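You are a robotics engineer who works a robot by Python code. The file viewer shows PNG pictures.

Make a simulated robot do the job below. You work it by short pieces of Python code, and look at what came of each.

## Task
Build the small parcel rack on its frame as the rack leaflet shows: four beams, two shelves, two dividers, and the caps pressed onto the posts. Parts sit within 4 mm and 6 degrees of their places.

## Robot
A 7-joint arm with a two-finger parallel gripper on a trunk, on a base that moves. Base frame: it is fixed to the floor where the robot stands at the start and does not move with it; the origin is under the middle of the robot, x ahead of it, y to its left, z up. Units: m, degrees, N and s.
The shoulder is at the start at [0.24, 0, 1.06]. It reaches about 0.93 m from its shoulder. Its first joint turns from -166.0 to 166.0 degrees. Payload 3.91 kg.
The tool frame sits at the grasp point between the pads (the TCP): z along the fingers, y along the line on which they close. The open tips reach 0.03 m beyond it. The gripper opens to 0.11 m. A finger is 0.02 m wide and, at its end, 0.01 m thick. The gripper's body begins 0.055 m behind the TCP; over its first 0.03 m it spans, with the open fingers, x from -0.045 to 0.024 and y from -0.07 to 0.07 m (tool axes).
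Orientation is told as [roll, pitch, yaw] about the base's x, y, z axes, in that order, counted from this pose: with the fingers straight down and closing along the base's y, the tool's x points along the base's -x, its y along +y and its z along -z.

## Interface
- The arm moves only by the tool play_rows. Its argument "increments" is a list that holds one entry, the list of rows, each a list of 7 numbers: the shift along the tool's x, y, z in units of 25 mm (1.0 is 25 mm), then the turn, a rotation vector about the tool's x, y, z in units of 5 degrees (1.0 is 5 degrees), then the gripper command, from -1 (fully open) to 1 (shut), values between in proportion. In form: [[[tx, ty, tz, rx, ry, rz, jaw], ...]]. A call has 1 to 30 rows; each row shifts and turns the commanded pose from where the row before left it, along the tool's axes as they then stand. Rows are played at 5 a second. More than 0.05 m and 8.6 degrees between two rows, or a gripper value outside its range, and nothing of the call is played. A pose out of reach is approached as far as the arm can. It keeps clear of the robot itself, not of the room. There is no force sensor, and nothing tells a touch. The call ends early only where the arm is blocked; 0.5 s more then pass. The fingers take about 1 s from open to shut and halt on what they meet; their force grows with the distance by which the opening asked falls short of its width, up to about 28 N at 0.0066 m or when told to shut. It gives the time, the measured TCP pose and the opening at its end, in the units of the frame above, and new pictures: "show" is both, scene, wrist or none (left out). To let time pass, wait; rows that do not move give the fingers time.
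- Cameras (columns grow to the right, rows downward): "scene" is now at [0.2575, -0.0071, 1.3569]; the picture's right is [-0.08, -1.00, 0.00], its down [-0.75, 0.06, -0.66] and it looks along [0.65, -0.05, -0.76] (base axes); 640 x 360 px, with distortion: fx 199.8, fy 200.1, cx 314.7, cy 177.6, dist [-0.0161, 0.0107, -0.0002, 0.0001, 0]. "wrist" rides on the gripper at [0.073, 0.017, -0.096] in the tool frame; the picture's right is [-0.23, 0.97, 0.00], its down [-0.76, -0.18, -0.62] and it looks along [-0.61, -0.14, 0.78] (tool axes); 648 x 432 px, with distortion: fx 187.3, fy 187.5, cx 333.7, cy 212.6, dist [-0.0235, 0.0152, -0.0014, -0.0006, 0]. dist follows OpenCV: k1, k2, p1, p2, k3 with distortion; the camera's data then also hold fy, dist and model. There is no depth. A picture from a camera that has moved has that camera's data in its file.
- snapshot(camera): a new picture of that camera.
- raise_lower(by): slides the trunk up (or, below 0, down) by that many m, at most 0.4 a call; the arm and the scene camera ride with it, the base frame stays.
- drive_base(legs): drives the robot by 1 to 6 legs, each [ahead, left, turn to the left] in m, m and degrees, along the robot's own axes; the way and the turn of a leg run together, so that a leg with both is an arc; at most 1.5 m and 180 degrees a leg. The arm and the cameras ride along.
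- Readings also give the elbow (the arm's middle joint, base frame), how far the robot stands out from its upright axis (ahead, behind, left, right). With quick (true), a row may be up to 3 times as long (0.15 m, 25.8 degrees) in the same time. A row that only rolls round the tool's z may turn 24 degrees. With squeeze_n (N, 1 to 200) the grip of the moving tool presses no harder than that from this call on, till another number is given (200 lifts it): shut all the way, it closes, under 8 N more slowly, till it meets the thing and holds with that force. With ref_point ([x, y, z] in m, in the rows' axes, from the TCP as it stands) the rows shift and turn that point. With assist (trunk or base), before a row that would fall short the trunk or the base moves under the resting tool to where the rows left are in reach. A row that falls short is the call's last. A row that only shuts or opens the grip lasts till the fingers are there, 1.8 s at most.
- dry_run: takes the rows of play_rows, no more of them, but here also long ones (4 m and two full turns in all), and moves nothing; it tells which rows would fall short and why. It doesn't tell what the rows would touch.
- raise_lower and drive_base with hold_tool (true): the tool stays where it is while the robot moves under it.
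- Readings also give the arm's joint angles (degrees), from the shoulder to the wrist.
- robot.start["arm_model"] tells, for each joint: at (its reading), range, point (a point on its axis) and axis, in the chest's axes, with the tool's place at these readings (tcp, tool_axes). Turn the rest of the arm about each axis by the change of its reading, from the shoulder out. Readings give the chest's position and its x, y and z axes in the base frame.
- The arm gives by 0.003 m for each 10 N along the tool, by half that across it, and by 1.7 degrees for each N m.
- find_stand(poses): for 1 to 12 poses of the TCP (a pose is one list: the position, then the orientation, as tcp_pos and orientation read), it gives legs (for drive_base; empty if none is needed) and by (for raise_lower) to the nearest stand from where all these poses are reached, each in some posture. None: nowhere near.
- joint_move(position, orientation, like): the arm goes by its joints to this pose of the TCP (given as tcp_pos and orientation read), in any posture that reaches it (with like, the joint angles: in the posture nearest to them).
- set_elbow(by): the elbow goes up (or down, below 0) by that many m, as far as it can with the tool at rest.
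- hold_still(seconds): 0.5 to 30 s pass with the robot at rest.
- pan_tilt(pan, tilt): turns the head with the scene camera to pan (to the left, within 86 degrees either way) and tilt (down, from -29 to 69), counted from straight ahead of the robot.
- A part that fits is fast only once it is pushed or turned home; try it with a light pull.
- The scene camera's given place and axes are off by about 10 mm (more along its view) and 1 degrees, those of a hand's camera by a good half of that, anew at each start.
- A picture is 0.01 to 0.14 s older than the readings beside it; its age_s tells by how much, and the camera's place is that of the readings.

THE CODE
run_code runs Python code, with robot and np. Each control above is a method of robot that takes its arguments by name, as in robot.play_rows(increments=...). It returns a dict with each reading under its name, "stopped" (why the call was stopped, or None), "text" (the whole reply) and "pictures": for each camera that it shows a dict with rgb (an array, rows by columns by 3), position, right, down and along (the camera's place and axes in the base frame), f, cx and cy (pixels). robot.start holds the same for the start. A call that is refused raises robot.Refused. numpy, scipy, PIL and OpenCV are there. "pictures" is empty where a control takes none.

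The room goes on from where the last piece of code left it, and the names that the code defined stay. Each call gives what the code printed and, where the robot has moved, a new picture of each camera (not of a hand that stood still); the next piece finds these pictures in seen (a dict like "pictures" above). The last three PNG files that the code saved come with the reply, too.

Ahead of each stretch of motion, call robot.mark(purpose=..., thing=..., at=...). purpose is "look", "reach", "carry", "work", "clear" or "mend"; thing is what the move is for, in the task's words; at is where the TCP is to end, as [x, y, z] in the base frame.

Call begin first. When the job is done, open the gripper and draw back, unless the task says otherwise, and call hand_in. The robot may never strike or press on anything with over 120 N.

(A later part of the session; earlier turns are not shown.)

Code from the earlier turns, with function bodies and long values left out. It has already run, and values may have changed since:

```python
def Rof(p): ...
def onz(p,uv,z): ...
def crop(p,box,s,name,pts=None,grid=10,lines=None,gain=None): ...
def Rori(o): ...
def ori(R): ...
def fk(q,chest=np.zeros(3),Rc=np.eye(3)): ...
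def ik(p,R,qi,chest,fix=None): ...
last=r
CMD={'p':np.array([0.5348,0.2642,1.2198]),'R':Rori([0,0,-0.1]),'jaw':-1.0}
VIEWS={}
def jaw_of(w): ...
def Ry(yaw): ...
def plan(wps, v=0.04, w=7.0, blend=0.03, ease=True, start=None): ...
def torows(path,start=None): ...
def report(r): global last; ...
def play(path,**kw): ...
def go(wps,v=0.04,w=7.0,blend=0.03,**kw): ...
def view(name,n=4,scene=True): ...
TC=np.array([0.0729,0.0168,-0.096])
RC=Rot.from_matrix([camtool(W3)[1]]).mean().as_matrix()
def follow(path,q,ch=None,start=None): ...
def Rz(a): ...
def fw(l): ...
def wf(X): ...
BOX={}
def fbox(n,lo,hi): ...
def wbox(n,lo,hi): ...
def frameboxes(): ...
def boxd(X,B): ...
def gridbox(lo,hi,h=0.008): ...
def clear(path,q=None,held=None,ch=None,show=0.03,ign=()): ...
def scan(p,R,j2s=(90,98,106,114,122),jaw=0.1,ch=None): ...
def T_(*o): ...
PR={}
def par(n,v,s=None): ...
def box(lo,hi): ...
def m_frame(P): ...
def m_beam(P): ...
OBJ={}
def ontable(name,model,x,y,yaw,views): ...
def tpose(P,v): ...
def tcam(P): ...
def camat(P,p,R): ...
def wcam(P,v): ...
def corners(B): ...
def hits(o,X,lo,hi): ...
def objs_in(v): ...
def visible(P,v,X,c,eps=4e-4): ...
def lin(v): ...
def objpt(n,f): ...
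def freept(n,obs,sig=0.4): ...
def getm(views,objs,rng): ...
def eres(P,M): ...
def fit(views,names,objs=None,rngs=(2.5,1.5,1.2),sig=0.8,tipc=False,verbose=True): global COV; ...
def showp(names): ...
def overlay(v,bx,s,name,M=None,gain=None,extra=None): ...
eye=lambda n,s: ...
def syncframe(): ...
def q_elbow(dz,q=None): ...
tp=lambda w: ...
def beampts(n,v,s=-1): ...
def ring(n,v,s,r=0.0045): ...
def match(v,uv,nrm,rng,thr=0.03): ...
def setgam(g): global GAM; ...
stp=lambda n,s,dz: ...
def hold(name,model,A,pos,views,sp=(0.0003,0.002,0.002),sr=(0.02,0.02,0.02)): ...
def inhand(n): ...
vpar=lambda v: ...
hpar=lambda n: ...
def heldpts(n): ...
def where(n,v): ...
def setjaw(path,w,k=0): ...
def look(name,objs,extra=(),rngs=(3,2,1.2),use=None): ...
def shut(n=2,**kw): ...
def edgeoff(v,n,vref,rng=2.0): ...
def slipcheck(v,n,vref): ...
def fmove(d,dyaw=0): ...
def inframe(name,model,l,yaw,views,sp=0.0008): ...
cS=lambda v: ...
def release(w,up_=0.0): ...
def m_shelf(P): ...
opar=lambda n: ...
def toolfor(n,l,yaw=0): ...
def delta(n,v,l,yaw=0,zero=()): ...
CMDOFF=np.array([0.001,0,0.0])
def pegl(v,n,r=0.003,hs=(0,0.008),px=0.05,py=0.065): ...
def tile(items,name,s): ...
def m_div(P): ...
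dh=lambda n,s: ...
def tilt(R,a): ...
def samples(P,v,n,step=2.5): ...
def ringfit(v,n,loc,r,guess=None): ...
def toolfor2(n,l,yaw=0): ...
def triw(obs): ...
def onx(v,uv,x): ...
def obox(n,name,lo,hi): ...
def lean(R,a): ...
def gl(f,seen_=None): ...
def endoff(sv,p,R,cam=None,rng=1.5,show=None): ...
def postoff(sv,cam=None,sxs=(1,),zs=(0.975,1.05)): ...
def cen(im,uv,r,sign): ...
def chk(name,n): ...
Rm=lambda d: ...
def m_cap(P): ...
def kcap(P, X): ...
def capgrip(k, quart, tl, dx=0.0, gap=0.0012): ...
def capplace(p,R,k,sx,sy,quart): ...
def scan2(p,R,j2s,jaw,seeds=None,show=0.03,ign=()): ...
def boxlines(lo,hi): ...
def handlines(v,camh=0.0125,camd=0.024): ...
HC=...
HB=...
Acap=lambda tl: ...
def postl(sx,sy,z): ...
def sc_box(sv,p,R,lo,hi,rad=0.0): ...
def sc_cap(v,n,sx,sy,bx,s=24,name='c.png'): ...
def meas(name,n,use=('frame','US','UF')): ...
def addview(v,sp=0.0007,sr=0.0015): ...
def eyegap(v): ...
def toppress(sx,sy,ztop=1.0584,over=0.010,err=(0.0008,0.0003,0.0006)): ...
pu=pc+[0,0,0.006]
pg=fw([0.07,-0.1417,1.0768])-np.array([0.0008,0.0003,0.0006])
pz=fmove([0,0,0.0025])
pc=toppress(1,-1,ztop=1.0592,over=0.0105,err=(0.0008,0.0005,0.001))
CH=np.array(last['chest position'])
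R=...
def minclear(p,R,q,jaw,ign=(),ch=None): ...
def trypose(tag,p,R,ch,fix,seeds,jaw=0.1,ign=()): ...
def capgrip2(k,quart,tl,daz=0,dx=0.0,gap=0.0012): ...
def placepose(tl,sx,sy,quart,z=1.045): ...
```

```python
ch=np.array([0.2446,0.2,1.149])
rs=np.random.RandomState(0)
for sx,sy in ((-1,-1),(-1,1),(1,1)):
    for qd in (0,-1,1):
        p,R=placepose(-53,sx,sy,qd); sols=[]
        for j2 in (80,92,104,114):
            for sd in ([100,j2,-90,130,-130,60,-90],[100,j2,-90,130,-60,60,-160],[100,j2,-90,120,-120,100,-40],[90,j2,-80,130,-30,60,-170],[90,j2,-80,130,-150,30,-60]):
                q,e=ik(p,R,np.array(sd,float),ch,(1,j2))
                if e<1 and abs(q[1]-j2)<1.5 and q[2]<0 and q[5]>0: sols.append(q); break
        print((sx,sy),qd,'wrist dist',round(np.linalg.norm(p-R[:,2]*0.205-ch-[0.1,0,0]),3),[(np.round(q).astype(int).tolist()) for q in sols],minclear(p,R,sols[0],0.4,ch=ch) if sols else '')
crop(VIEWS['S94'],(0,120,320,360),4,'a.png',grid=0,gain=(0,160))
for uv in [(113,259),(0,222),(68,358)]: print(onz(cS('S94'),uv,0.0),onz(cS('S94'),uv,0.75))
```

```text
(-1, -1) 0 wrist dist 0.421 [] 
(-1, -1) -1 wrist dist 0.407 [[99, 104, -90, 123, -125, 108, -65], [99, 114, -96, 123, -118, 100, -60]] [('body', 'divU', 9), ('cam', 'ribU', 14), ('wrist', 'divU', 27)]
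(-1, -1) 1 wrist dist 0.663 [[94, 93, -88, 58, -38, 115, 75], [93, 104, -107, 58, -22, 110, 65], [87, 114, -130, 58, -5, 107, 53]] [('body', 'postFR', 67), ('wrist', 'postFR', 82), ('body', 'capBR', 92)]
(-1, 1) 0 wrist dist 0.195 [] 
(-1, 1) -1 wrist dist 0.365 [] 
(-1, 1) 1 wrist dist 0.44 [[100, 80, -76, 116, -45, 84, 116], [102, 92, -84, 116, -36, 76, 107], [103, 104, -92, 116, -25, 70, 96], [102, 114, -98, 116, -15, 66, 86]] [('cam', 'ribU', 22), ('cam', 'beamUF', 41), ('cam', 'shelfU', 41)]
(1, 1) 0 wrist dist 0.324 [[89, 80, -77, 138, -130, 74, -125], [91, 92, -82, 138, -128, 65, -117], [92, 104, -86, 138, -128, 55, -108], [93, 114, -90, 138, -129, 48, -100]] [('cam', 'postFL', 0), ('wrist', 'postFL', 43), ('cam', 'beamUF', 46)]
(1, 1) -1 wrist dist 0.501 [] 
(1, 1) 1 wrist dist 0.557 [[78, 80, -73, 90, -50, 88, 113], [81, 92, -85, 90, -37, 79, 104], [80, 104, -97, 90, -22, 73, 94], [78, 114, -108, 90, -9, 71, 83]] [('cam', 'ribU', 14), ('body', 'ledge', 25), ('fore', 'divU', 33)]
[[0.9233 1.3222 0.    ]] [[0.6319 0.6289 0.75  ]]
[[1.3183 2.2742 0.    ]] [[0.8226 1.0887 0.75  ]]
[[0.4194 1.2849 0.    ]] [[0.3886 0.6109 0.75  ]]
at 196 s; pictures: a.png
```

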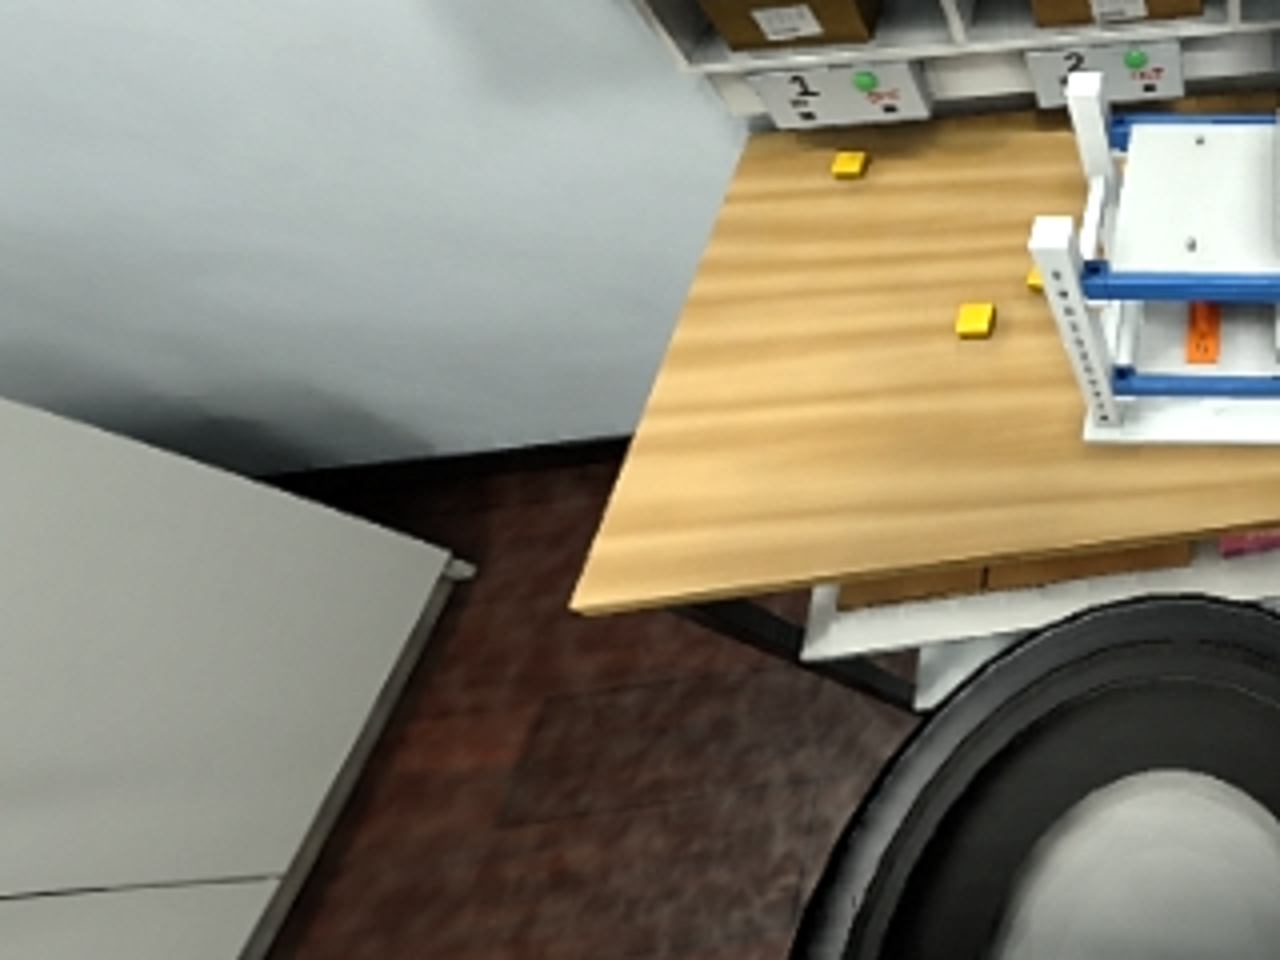

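```python
robot.mark(purpose='clear',thing='cap',at=[0.783,-0.237,1.14])
go([(np.array([CMD['p'][0]-0.005,CMD['p'][1],1.14]),None)],v=0.022)
M=look('95',['CBR','US','UB','UF','UV'],use=['frame','US','UF'])
M=fit(['W95'],['CBRx','CBRy','CBRz','CBRyaw'],objs=['CBR'],rngs=(3,2,1.2)); showp(['CBRx','CBRy','CBRz','CBRyaw'])
r0=last
G3,R3=capgrip('K3',-1,-28)
robot.mark(purpose='reach',thing='cap',at=G3.round(4).tolist())
r=robot.drive_base(legs=[[0,0.2,0]])
print({k:v for k,v in r.items() if k not in('pictures','text')}); print(r0['robot x, y, heading'])
```

```text
t 196.7 tcp [0.7796, -0.2375, 1.1397] [0.1, -23.9, -96.9] grip 0.0 err mm [ 2.1 -0.2 -0.3] deg [ 0.09 -0.1   0.23] stopped None
   q [75.1, 113.7, -81.6, 103.2, -84.9, 106.2, -56.0] elbow [0.4618, -0.3098, 1.2962] chest [0.2434, 0.0002, 1.1487]
W95/frame n200 rms0.40; W95/UF n61 rms0.20; W95/US n91 rms0.27;
pts []
W95dx=-0.83(0.16) W95rx=0.21(0.06) W95dy=0.53(0.19) W95ry=0.00(0.06) W95dz=-0.56(0.18) W95rz=-0.09(0.05)
tool in frame mm [  64.5 -147.6 1139.8] ori [  0.14 -23.78 -97.04] minus cmd [ 0.4  0.2 -0.2]
W95/CBR n65 rms0.24;
pts []
CBRx=69.88(0.13) CBRy=-149.80(0.33) CBRz=1045.15(0.55) CBRyaw=-89.56(0.55)
{'stopped': None, 't': 199.0, 'tcp_pos': [0.7775, -0.0377, 1.1382], 'orientation': [0.2, -24.1, -97.4], 'grip_width': 0.0, 'joint angles': [75.1, 113.7, -81.6, 103.2, -85.0, 106.2, -56.0], 'elbow': [0.4631, -0.1043, 1.2976], 'trunk travel left (down, up)': [-0.664, 0.018], 'robot x, y, heading': [0.1046, 0.2054, -0.4], 'stands out': [0.738, 0.34, 0.34, 0.385], 'chest position': [0.2454, 0.2036, 1.149], 'chest axes': [[1.0, -0.008, 0.0], [0.008, 1.0, 0.0008], [0.0, -0.0008, 1.0]], 'head pan, tilt': [-5.9, 51.9]}
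[0.1046, -0.0006, -0.3]
at 199 s; pictures: scene, wrist
```

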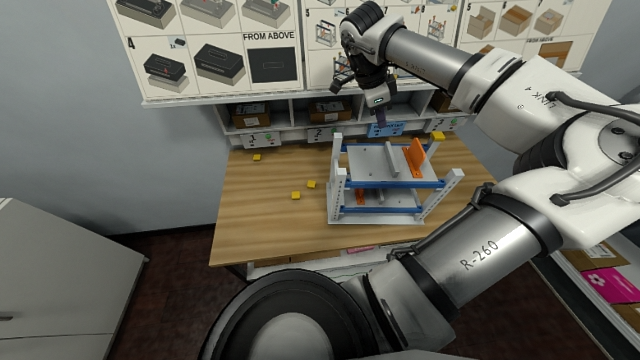

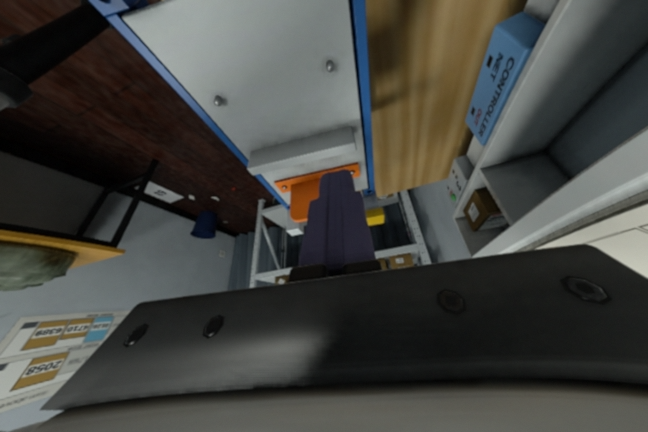

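```python
last=r; CMD['p']=np.array(r['tcp_pos'])-[0.001,0,0]; CMD['R']=Rori(r['orientation'])
view('96'); addview('W96',sp=0.006,sr=0.008)
for n in ('US','UB','UF','UV','CBR'): OBJ[n]['views'].append('W96')
M=fit(['W96'],vpar('W96'),objs=['frame','US','UB','UF','UV'],rngs=(8,5,3,2,1.2)); showp(vpar('W96')); p,R=tpose(PR,'W96'); print(p,ori(R),'reading',r['tcp_pos'],r['orientation'],'cam-based',VIEWS['W96']['position']-Rof(VIEWS['W96'])@RC.T@TC,ori(Rof(VIEWS['W96'])@RC.T))
M=getm(['W96'],None,1.2); overlay('W96',(0,0,648,300),2,'a.png',M)
c=cS('S96'); L=[]
for sx in (1,-1):
    for sy in (1,-1): L+=sc_box('S96',fw(postl(sx,sy,0)),Rz(PR['fyaw']),[-.0117,-.0117,0.8],[.0117,.0117,1.054])
for k in ('K1','K2','K3'): L+=sc_box('S96',*OBJ[k]['pose'](PR,None),[-.0156,-.0156,0],[.0156,.0156,.013])
crop(VIEWS['S96'],(240,120,480,235),5,'b.png',grid=0,lines=L)
```

```text
W96/UB n113 rms0.23; W96/UF n104 rms0.16; W96/US n97 rms0.43; W96/UV n15 rms0.43;
pts []
W96dx=0.17(0.42) W96rx=0.26(0.13) W96dy=-0.16(0.37) W96ry=-0.00(0.17) W96dz=0.73(0.25) W96rz=-0.09(0.07)
[ 0.7778 -0.0378  1.1397] [  0.1289 -23.8052 -97.3929] reading [0.7775, -0.0377, 1.1382] [0.2, -24.1, -97.4] cam-based [ 0.778  -0.0376  1.1405] [  0.1219 -24.026  -97.2372]
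at 199 s; pictures: a.png, b.png
```

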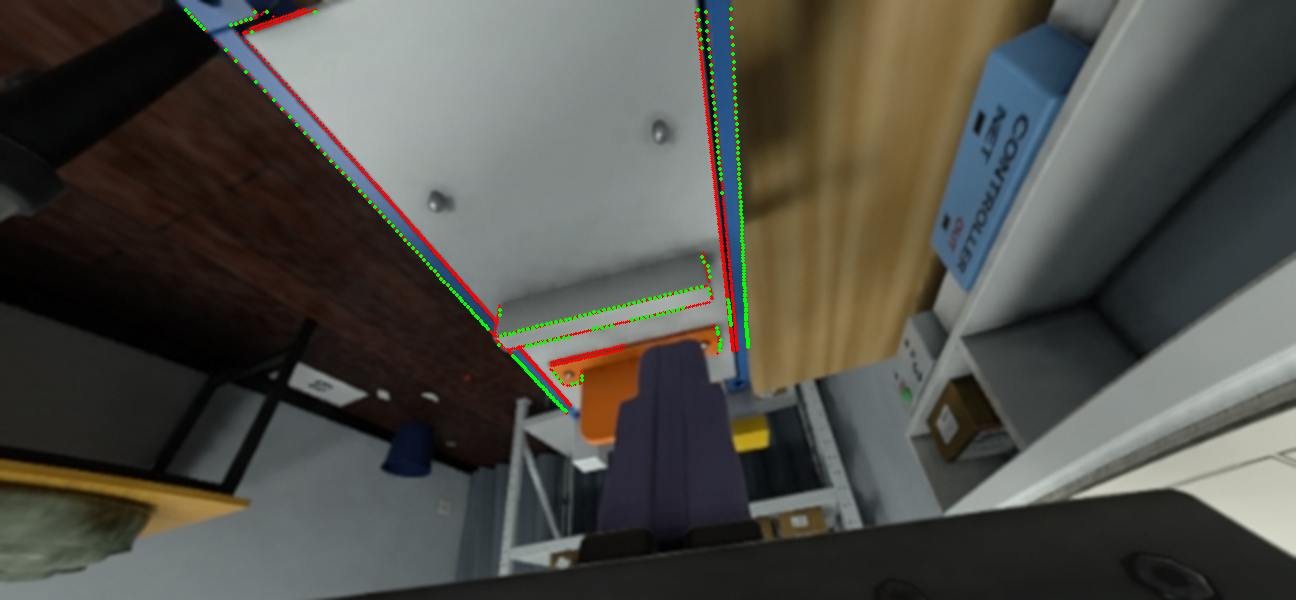

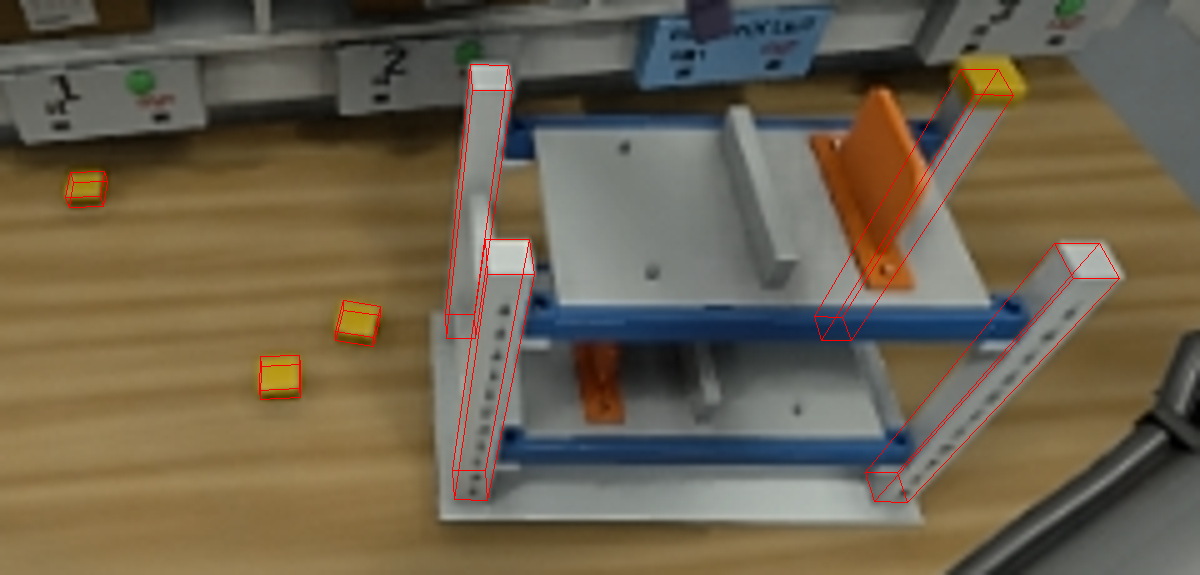

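```python
CMD['p']=np.array([0.7772,-0.038,1.1398]); CMD['R']=tilt(Ry(-97.4),-24)
CH=np.array([0.245,0.2036,1.149])
for k in ('K1','K2'): obox('c'+k,k,[-.016,-.016,0],[.016,.016,.014])
wps=[(np.array([0.775,0.15,1.12]),tilt(Ry(-95),-20)),(np.array([0.795,0.175,0.94]),tilt(Ry(-99),-26)),(G3+[-0.004,0.008,0.038],R3)]
path=plan(wps,v=[0.04,0.04,0.025],w=7,blend=[0.05,0.04])
full=path+plan([(G3,R3)],v=0.012,start=dict(p=path[-1][0],R=R3,jaw=1.0)); full=setjaw(full,0.052,k=2)
qs=follow(full,last['joint angles'],CH); print(np.array([np.r_[k,q[1],q[2],q[5],fk(q,CH)[2][3],p] for k,(q,(p,_,_)) in enumerate(zip(qs,full))])[::2])
qe=clear(full,show=0.035,ign=('table',))
```

```text
[[   0.      113.6835  -81.2718  106.5995    0.467    -0.1023    1.2985    0.777    -0.0175    1.1376]
 [   2.      113.9887  -80.5805  106.9735    0.4981   -0.0869    1.3006    0.7761    0.0571    1.1298]
 [   4.      113.8757  -81.3788  105.9837    0.5362   -0.0639    1.2995    0.7759    0.1302    1.116 ]
 [   6.      110.6012  -89.6365  102.5971    0.5717   -0.048     1.2759    0.7827    0.1596    1.0507]
 [   8.      105.751   -98.7839   99.4708    0.6011   -0.0345    1.2415    0.7909    0.1699    0.9769]
 [  10.      101.387  -105.1069   97.5536    0.6211   -0.0217    1.2111    0.8049    0.1702    0.9225]
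 [  12.       97.5424 -109.1804   95.8732    0.6335   -0.0115    1.1848    0.825     0.1616    0.8811]
 [  14.       94.6136 -111.6365   94.7192    0.6421   -0.0021    1.165     0.8401    0.1549    0.8514]
 [  16.       93.3901 -112.7655   93.6534    0.643    -0.0011    1.1567    0.8416    0.1518    0.8367]
 [  18.       91.7881 -114.1743   92.2666    0.6442    0.0005    1.1458    0.8436    0.1478    0.8177]]
20 rows; q end [  39.   91. -114.   92.  -99.   92.  -19.] elbow [0.6445 0.0009 1.1434] limit margins [ 90.  10.  33.  34.  65.   8. 119.]
    [('fore', 'postFL', -4, 19), ('fing', 'cK2', 21, 19), ('fore', 'postBL', 22, 19), ('fore', 'ledge', 27, 10), ('wrist', 'ledge', 32, 10)]
at 199 s; pictures: none, as the robot has not moved
```

```python
wps=[(np.array([0.775,0.15,1.12]),tilt(Ry(-95),-20)),(np.array([0.79,0.175,0.96]),tilt(Ry(-99),-26)),(G3+[-0.02,0.016,0.075],tilt(Ry(-104),-28))]
path=setjaw(plan(wps,v=[0.04,0.04,0.028],w=7,blend=[0.05,0.04]),0.052,k=3); qe=clear(path,show=0.04,ign=('table',))
play(path)
M=look('97',['K3','K2'],extra=opar('K3')+opar('K2'),use=['K3','K2','frame'],rngs=(4,2,1.2))
overlay('W97',(200,30,460,260),4,'a.png',M)
CH=np.array(last['chest position'])
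G3,R3=capgrip('K3',-1,-28,gap=0.001)
path=plan([(G3+[-0.001,0.002,0.025],R3),(G3-[0.0008,0.0003,0.0006],R3)],v=[0.022,0.011],blend=0.015)
for dz in (0.05,0.08,0.1):
    qq=q_elbow(dz); print(np.round(qq),fk(qq,CH)[2][3]); qe=clear(path,qq,show=0.04,ign=('table',))
```

```text
13 rows; q end [  42.   98. -109.  101.  -94.   97.  -18.] elbow [ 0.6341 -0.0098  1.1901] limit margins [ 90.  10.  38.  34.  70.   8. 119.]
    [('fore', 'ledge', 24, 10), ('wrist', 'ledge', 29, 10)]
t 202.1 tcp [0.8248, 0.1615, 0.8876] [0.1, -28.3, -103.7] grip 0.0519 err mm [ 0.7 -1.4 -0.8] deg [-0.31 -0.01  0.35] stopped None
   q [41.1, 98.4, -109.3, 101.3, -94.2, 96.4, -17.8] elbow [0.6363, -0.0077, 1.1939] chest [0.2446, 0.204, 1.1495]
W97/frame n271 rms0.43; W97/K2 n107 rms0.39; W97/K3 n44 rms0.27;
pts []
W97dx=0.29(0.16) W97rx=-0.04(0.06) W97dy=0.92(0.37) W97ry=0.07(0.07) W97dz=-0.02(0.26) W97rz=0.04(0.07) K3x=841.97(0.22) K3y=137.03(0.30) K3yaw=-18.16(0.86) K2x=796.63(0.22) K2y=203.45(0.31) K2yaw=-3.84(0.39)
tool in frame mm [ 61.9 255.7 888.3] ori [   0.1   -28.36 -103.63] minus cmd [ 0.9  0.5 -0.1]
[  37.  107. -118.  101.  -86.   87.  -18.] [0.6414 0.0185 1.2406]
7 rows; q end [  35.   99. -124.   91.  -90.   83.  -17.] elbow [0.6559 0.0236 1.1868] limit margins [127.  18.  23.  47.  74.  29. 154.]
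    [('fing', 'cK2', 21, 6), ('fore', 'postFL', 25, 6), ('fore', 'postBL', 32, 6), ('fore', 'ledge', 36, 0)]
[  34.  113. -125.  101.  -81.   80.  -18.] [0.6438 0.0407 1.2706]
7 rows; q end [  31.  104. -130.   91.  -84.   77.  -18.] elbow [0.6623 0.0432 1.2129] limit margins [130.  12.  17.  47.  80.  35. 154.]
    [('fing', 'cK2', 21, 6), ('fore', 'ledge', 34, 0)]
[  30.  117. -130.  101.  -77.   76.  -19.] [0.6448 0.0598 1.2905]
7 rows; q end [  28.  107. -135.   91.  -80.   73.  -18.] elbow [0.6664 0.0602 1.2305] limit margins [133.   9.  12.  47.  84.  40. 153.]
    [('fing', 'cK2', 21, 6), ('fore', 'ledge', 33, 0)]
at 202 s; pictures: scene, wrist, a.png
```

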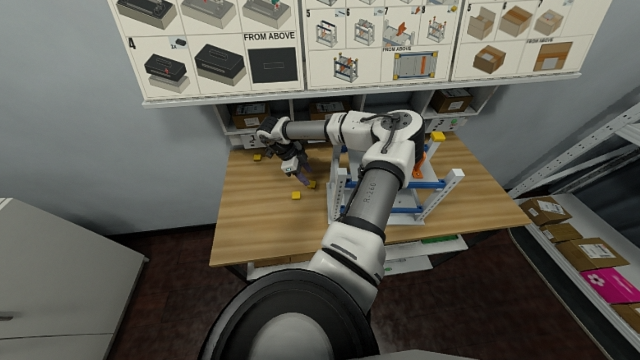

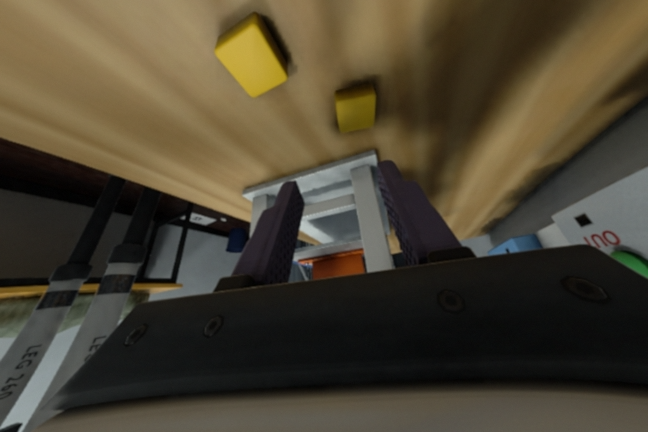

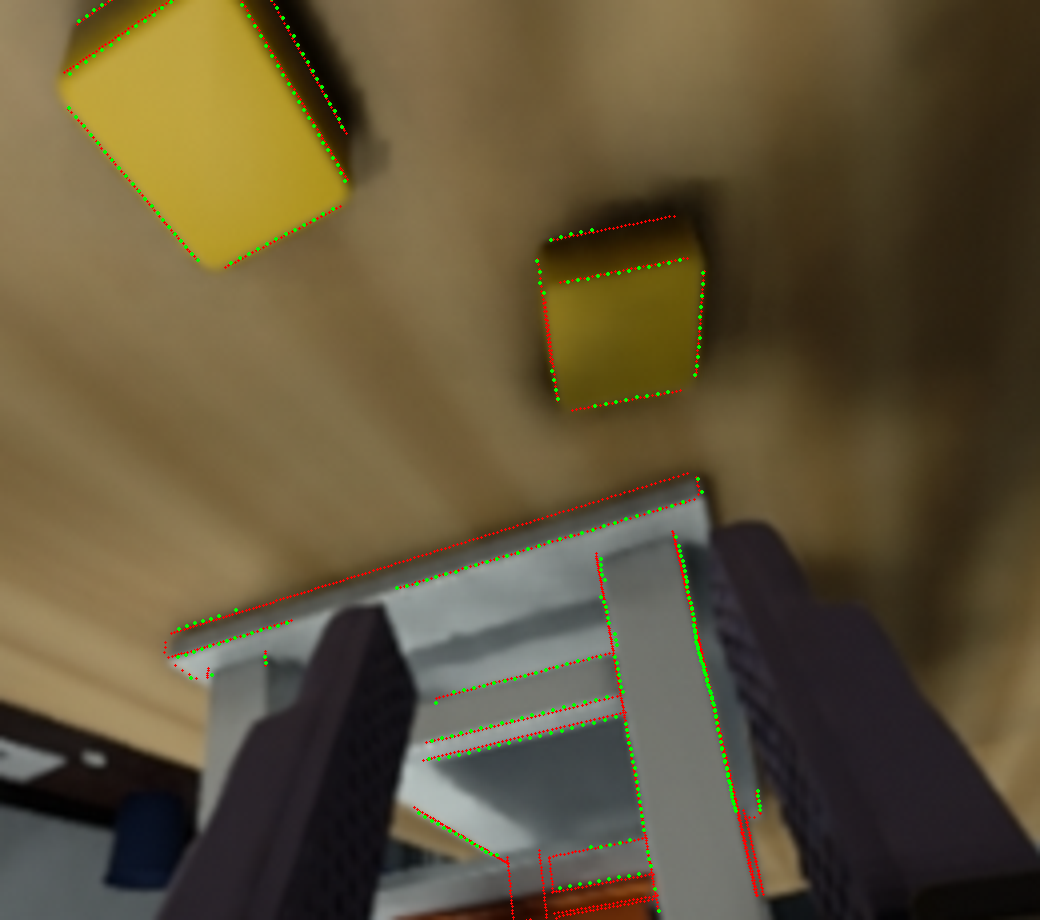

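```python
report(robot.set_elbow(by=0.09))
qe=clear(path,show=0.04,ign=('table',)); assert fk(qe,CH)[2][3][2]>1.2
play(path)
clear([(CMD['p'],CMD['R'],CMD['jaw'])],show=0.04,ign=('table',))
M=look('98',['K3'],extra=opar('K3'),use=['K3','frame']); p98,R98=tpose(PR,'W98'); pk,Rk=OBJ['K3']['pose'](PR,'W98'); h=R98.T@(pk-p98); print('cap in tool',h,'true - wanted',p98-G3)
overlay('W98',(260,110,420,270),6,'a.png',M)
```

```text
t 203.1 tcp [0.825, 0.1622, 0.8881] [0.2, -28.3, -103.7] grip 0.0519 err mm [ 0.9 -0.7 -0.3] deg [-0.33 -0.1   0.39] stopped None
   q [32.0, 115.0, -127.2, 101.5, -78.7, 77.9, -18.9] elbow [0.6422, 0.0477, 1.2811] chest [0.2448, 0.205, 1.1484]
7 rows; q end [  30.  105. -133.   91.  -82.   75.  -18.] elbow [0.6645 0.0516 1.2221] limit margins [132.  10.  14.  47.  82.  37. 153.]
    [('fing', 'cK2', 21, 6), ('fore', 'ledge', 34, 0)]
t 205.5 tcp [0.8443, 0.1469, 0.811] [0.1, -28.1, -107.7] grip 0.0519 err mm [ 0.   0.7 -1.6] deg [-0.12 -0.05  0.51] stopped None
   q [32.4, 101.8, -127.1, 91.6, -86.9, 80.0, -17.6] elbow [0.6582, 0.0313, 1.2042] chest [0.2456, 0.2041, 1.1469]
1 rows; q end [  33.  102. -127.   91.  -87.   80.  -18.] elbow [0.6595 0.0339 1.2015] limit margins [131.  22.  20.  56.  77.  35. 154.]
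    [('fing', 'cK2', 21, 0), ('fore', 'postFL', 35, 0), ('fore', 'postBL', 38, 0)]
W98/frame n95 rms0.44; W98/K3 n30 rms0.62;
pts []
W98dx=0.52(0.25) W98rx=0.00(0.08) W98dy=0.27(0.54) W98ry=0.00(0.08) W98dz=0.27(0.27) W98rz=-0.01(0.08) K3x=841.86(0.30) K3y=136.85(0.64) K3yaw=-17.54(1.13)
tool in frame mm [ 84.1 241.5 812.1] ori [   0.12  -28.13 -107.75] minus cmd [ 0.9  0.3 -0.5]
cap in tool [ 0.0056 -0.0003  0.0323] true - wanted [ 0.0001  0.     -0.0011]
at 206 s; pictures: scene, wrist, a.png
```

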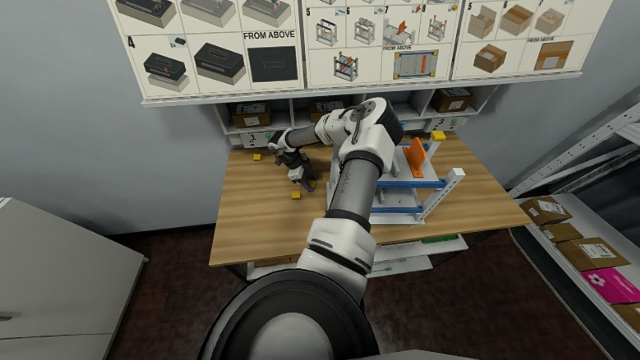

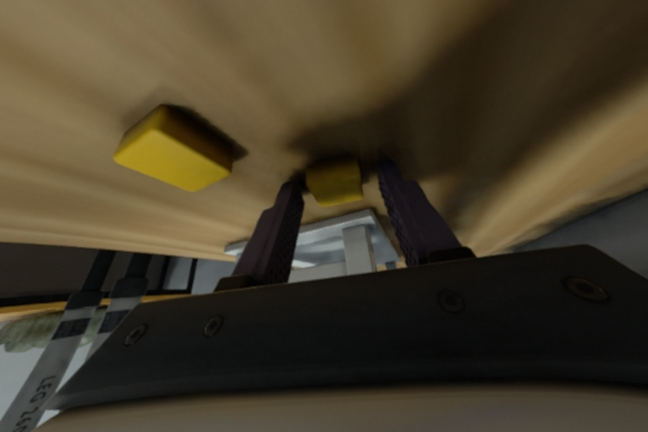

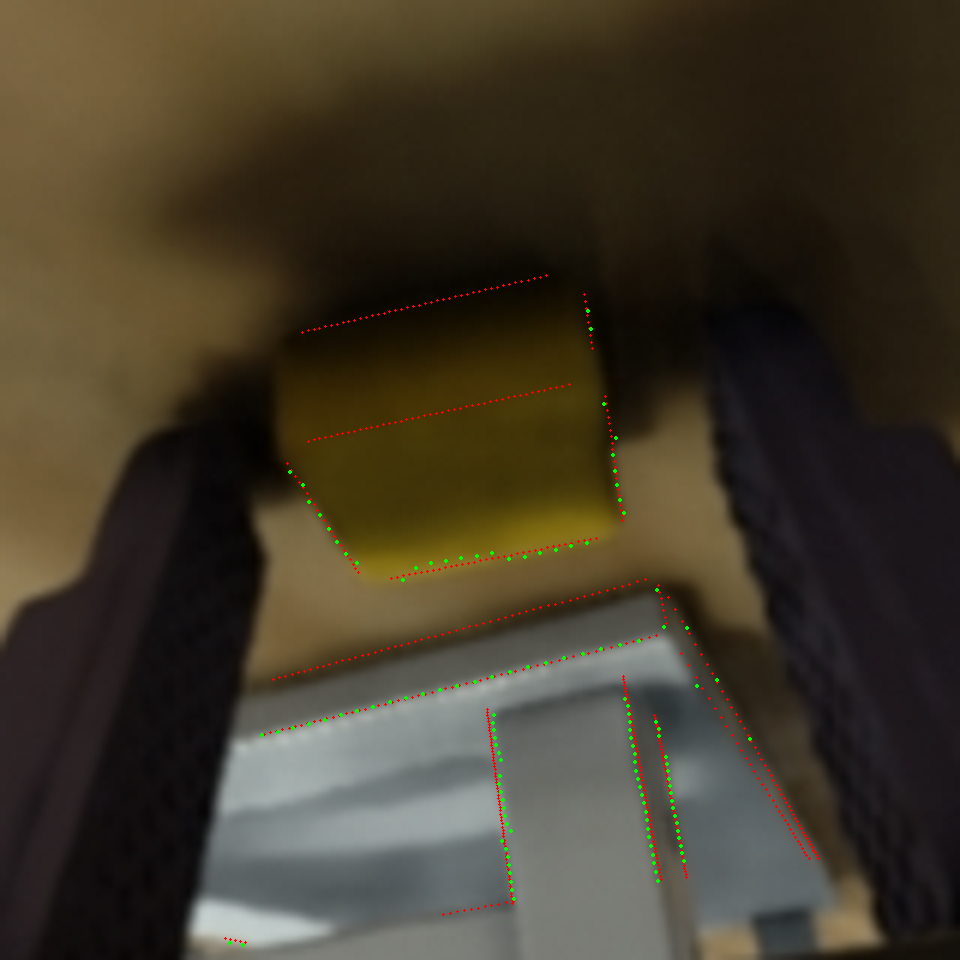

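```python
shut(3)
view('99'); addview('W99')
assert 0.027<last['grip_width']<0.034
robot.mark(purpose='carry',thing='cap',at=fw([PR['b']-0.009,PR['a'],1.076]).round(4).tolist())
go([(CMD['p']+[0,0,0.012],None),(CMD['p']+[-0.015,0.01,0.045],None)],v=[0.008,0.015],blend=0.008)
assert 0.027<last['grip_width']<0.034
h[1]=0.0001
hold('HK3',m_cap,Acap(-28),h,[],sp=(0.0007,0.0002,0.0007),sr=(0.003,0.005,0.003))
M=look('100',['HK3'],extra=hpar('HK3'),use=['HK3','frame'])
overlay('W100',(280,125,400,245),7,'a.png',M)
Rt=tilt(Ry(np.degrees(PR['fyaw'])),-28); pt=fw(postl(1,1,1.054))-Rt@inhand('HK3')[0]; print(pt)
wps=[(np.array([0.79,0.20,0.96]),tilt(Ry(-92),-26)),(np.array([0.785,0.17,1.11]),tilt(Ry(-42),-26)),(pt+[0,0,0.038]-CMDOFF,Rt),(pt+[0,0,0.02]-CMDOFF,Rt)]
path=plan(wps,v=[0.035,0.04,0.03,0.01],w=7.5,blend=[0.05,0.05,0.01])
qs=follow(path,last['joint angles'],CH); print(np.array([np.r_[k,q[1],q[2],q[5],fk(q,CH)[2][3],p] for k,(q,(p,_,_)) in enumerate(zip(qs,path))])[::2])
qe=clear(path,held=heldpts('HK3'),show=0.04,ign=('table',))
print(robot.dry_run(increments=[torows(path+[(pt-[0,0,0.02],Rt,1.0)])])['text'])
```

```text
t 206.9 tcp [0.8455, 0.1457, 0.8104] [0.0, -28.3, -108.0] grip 0.0311 err mm [ 1.2 -0.5 -2.2] deg [-0.29  0.09  0.16] stopped None
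   q [32.3, 101.7, -127.1, 91.2, -86.7, 80.2, -17.7] elbow [0.6614, 0.0335, 1.2005] chest [0.2457, 0.2042, 1.1469]
t 208.4 tcp [0.8302, 0.1557, 0.8564] [0.0, -28.3, -108.0] grip 0.0311 err mm [ 0.9 -0.5 -1.2] deg [-0.29  0.09  0.16] stopped None
   q [34.2, 106.9, -123.8, 97.3, -83.6, 82.5, -16.0] elbow [0.6508, 0.0291, 1.2341] chest [0.2456, 0.2042, 1.147]
W100/frame n98 rms0.44; W100/HK3 n44 rms0.71;
pts []
W100dx=-0.45(0.26) W100rx=0.05(0.07) W100dy=-0.25(0.56) W100ry=-0.01(0.08) W100dz=0.36(0.32) W100rz=0.02(0.07) HK3x=6.06(0.28) HK3y=0.13(0.17) HK3z=31.94(0.52) HK3rx=-0.01(0.17) HK3ry=0.26(0.26) HK3rz=0.01(0.17)
tool in frame mm [ 67.8 248.4 857.6] ori [   0.03  -28.19 -107.99] minus cmd [ 0.7 -0.8 -0. ]
[0.8103 0.0582 1.085 ]
[[   0.      108.9417 -122.4476   82.4544    0.6441    0.0271    1.2485    0.8229    0.1634    0.8743]
 [   2.      116.3222 -115.9767   83.4018    0.623     0.0249    1.2953    0.8002    0.1881    0.9354]
 [   4.      122.3041 -109.2971   83.1453    0.5948    0.0173    1.332     0.7899    0.1932    0.987 ]
 [   6.      126.5967 -102.3699   80.9654    0.5609    0.0027    1.358     0.7877    0.1863    1.0283]
 [   8.      129.217   -93.5493   78.3558    0.5212   -0.0164    1.3754    0.7864    0.1773    1.0709]
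 [  10.      128.0932  -85.6561   75.1386    0.4828   -0.0439    1.3737    0.7883    0.1586    1.1007]
 [  12.      122.8906  -80.7811   70.9166    0.4404   -0.0815    1.3497    0.7972    0.1137    1.1166]
 [  14.      115.9985  -78.7812   67.4428    0.4083   -0.112     1.3135    0.8073    0.0673    1.122 ]
 [  16.      114.1349  -80.1488   66.0779    0.4051   -0.1182    1.3022    0.8093    0.0582    1.1095]]
18 rows; q end [  85.  114.  -81.  121.  -86.   66. -131.] elbow [ 0.4057 -0.1188  1.3007] limit margins [78. -5. 25. 22. 78. 31. 40.]
    [('fing', 'postBL', 18, 17), ('held', 'postBL', 18, 17), ('fore', 'ledge', 32, 1), ('wrist', 'ledge', 37, 1)]
every row is in reach
at 208 s; pictures: scene, wrist, a.png
```

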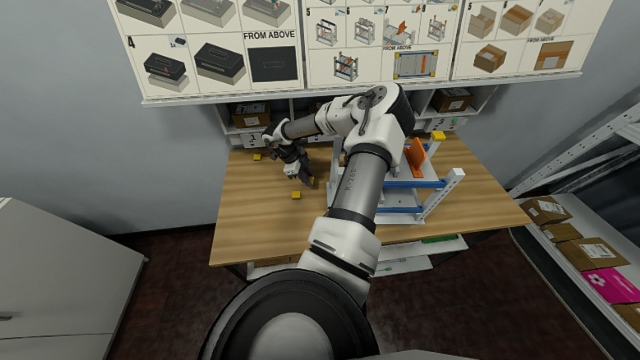

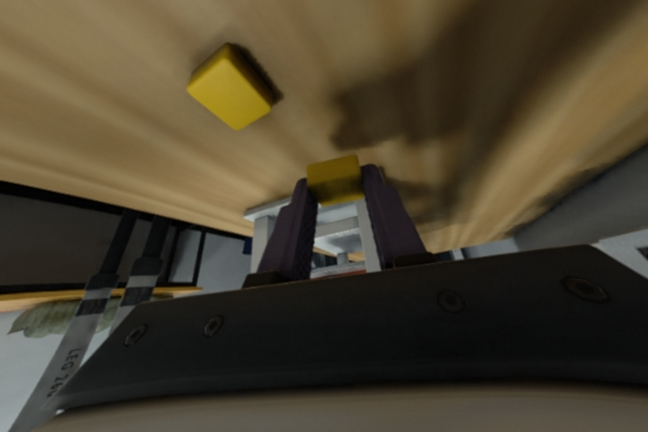

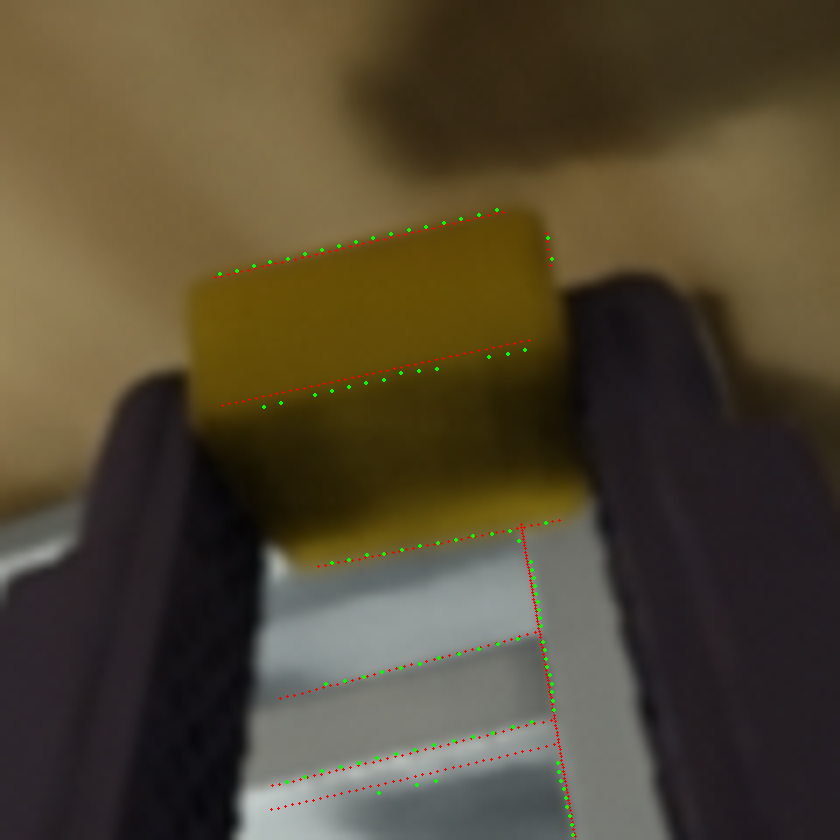

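```python
def kheld(P,X): return kcap(P,X)&~((X[:,2]>P['CH']-1e-4)&(X[:,0]<-P['CW']/2+1e-4))
OBJ['HK3']['keep']=kheld
M=fit(['W100'],hpar('HK3'),objs=['HK3']); showp(hpar('HK3'))
play(path)
assert last['grip_width']>0.027
M=look('101',['HK3','US','UB','UF','UV','CBR'],use=['frame','US','UB']); where('HK3','W101')
M2=fit(['W101'],hpar('HK3'),objs=['HK3']); showp(hpar('HK3')); where('HK3','W101')
overlay('W101',(0,0,648,300),2,'a.png',M)
overlay('W101',(270,70,410,230),6,'b.png',M+M2)
sc_cap('101','HK3',1,1,(322,112,352,147),26)
```

```text
W100/HK3 n31 rms0.12;
pts []
HK3x=6.10(0.27) HK3y=0.13(0.17) HK3z=32.20(0.51) HK3rx=0.00(0.17) HK3ry=-0.08(0.27) HK3rz=0.00(0.17)
t 212.3 tcp [0.8104, 0.0586, 1.1048] [-0.2, -28.0, -7.0] grip 0.0311 err mm [ 1.1  0.4 -0.2] deg [-0.18  0.02 -0.01] stopped None
   q [81.6, 100.0, -73.5, 121.2, -93.9, 80.1, -130.9] elbow [0.4284, -0.1404, 1.222] chest [0.2447, 0.2041, 1.15]
W101/frame n229 rms0.42; W101/UB n142 rms0.25; W101/US n281 rms0.42;
pts []
W101dx=-0.79(0.19) W101rx=-0.02(0.03) W101dy=-0.61(0.09) W101ry=-0.15(0.07) W101dz=-1.40(0.09) W101rz=-0.11(0.04)
tool in frame mm [  59.5  148.9 1104.1] ori [ -0.19 -28.13  -7.06] minus cmd [ 0.2 -0.5 -1. ]
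HK3 W101 in frame mm [  69.3  148.9 1072.8] deg [-0.17 -0.21 -0.07]
W101/HK3 n29 rms0.50;
pts []
HK3x=6.47(0.28) HK3y=0.09(0.17) HK3z=31.76(0.55) HK3rx=0.00(0.17) HK3ry=-0.22(0.27) HK3rz=0.01(0.17)
HK3 W101 in frame mm [  68.8  148.9 1073. ] deg [-0.17 -0.35 -0.07]
at 212 s; pictures: scene, wrist, a.png, b.png, c.png
```

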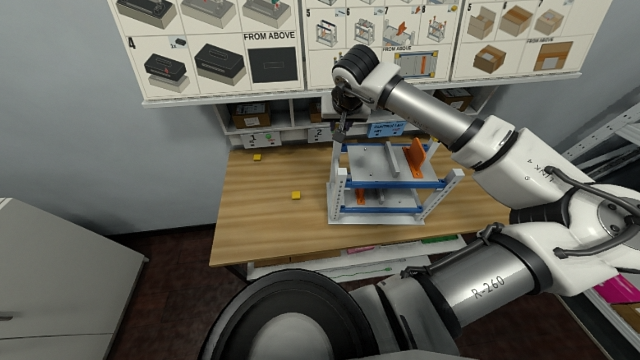

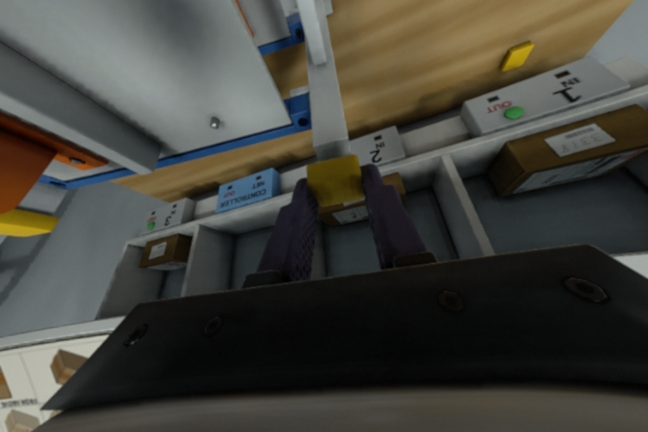

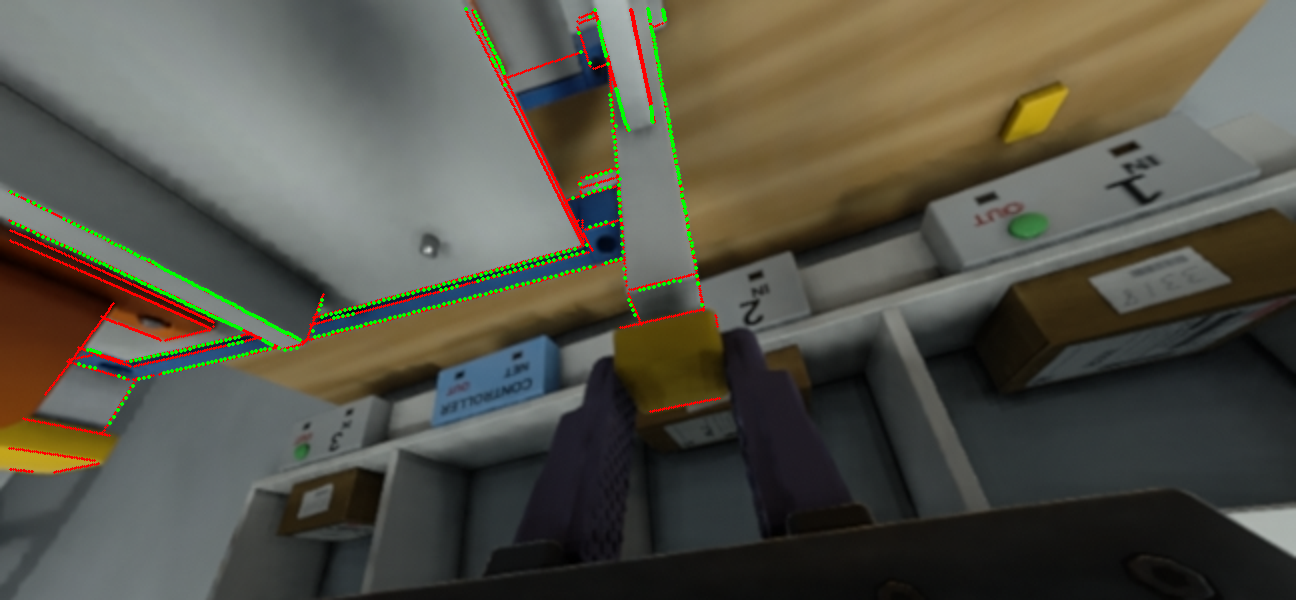

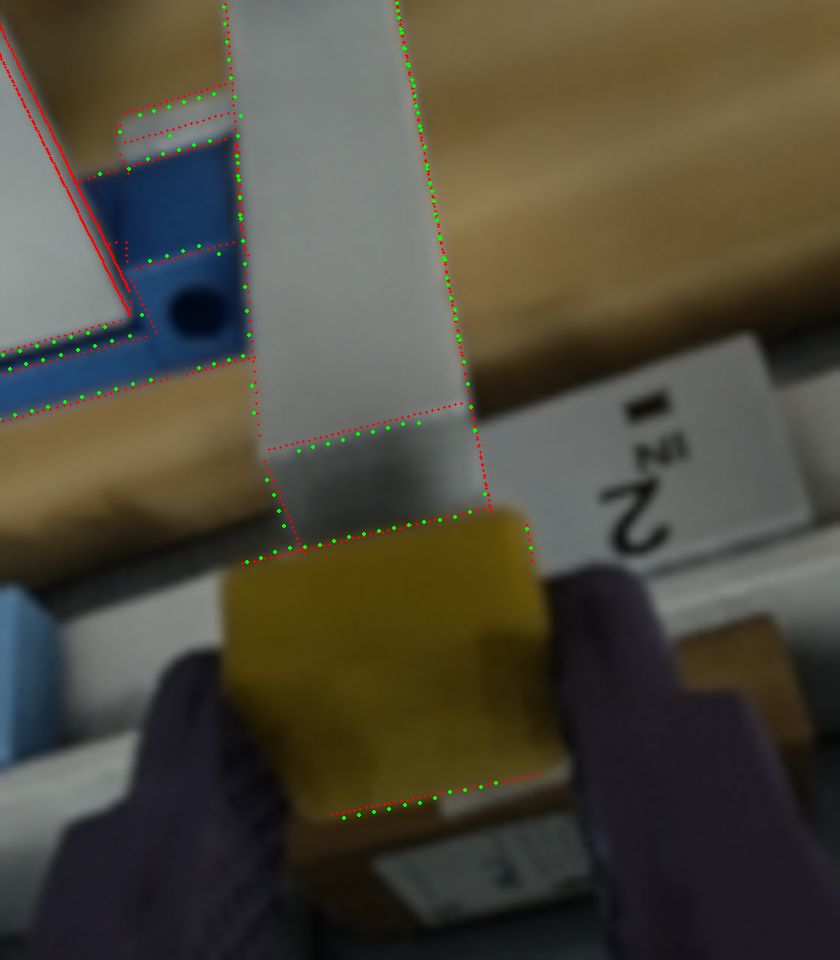

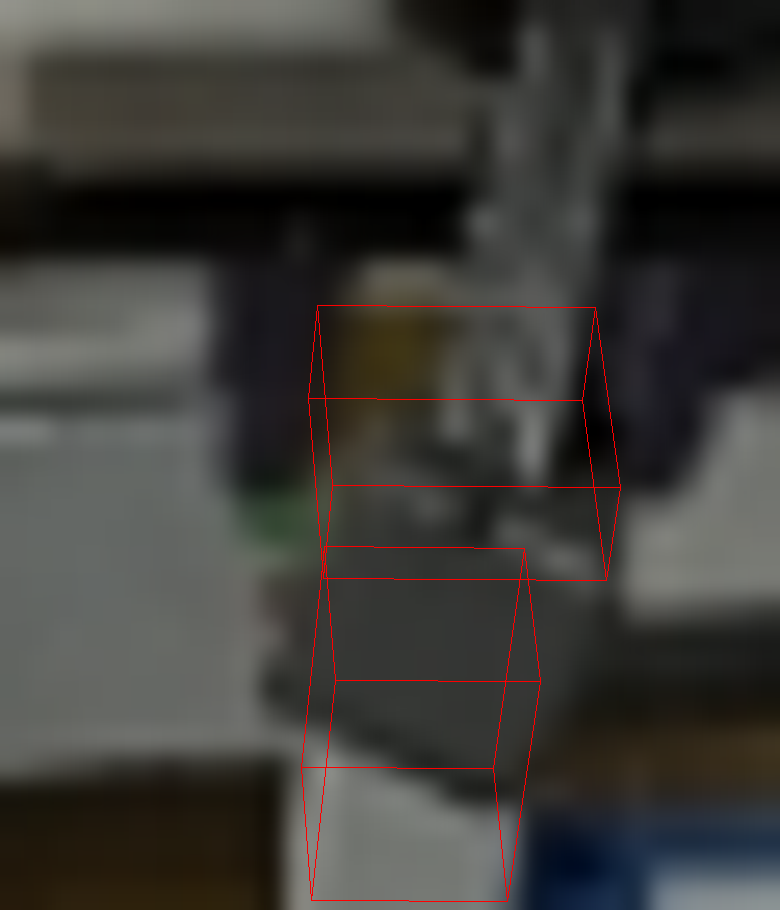

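```python
M2=fit(['W100'],hpar('HK3'),objs=['HK3'],verbose=False)
go([fmove([0.0005,0.0005,-0.0165])],v=0.007)
M=look('102',['HK3','US','UB','UF','UV','CBR'],use=['frame','US','UB']); where('HK3','W102')
overlay('W102',(280,90,400,230),7,'b.png',M)
```

```text
t 213.5 tcp [0.8098, 0.059, 1.088] [-0.2, -28.0, -7.0] grip 0.0311 err mm [-0.   0.4 -0.5] deg [-0.18  0.02 -0.01] stopped None
   q [81.6, 99.0, -75.5, 121.9, -95.8, 79.0, -130.2] elbow [0.4279, -0.1409, 1.2157] chest [0.2446, 0.2042, 1.15]
W102/frame n252 rms0.40; W102/UB n124 rms0.26; W102/US n301 rms0.40;
pts []
W102dx=0.00(0.16) W102rx=0.09(0.03) W102dy=-1.06(0.07) W102ry=-0.15(0.06) W102dz=-0.87(0.08) W102rz=-0.03(0.03)
tool in frame mm [  60.8  149.2 1088.2] ori [ -0.09 -28.16  -7.05] minus cmd [ 0.9 -0.8 -0.3]
HK3 W102 in frame mm [  70.6  149.3 1057. ] deg [-0.08 -0.24 -0.01]
at 214 s; pictures: scene, wrist, b.png
```

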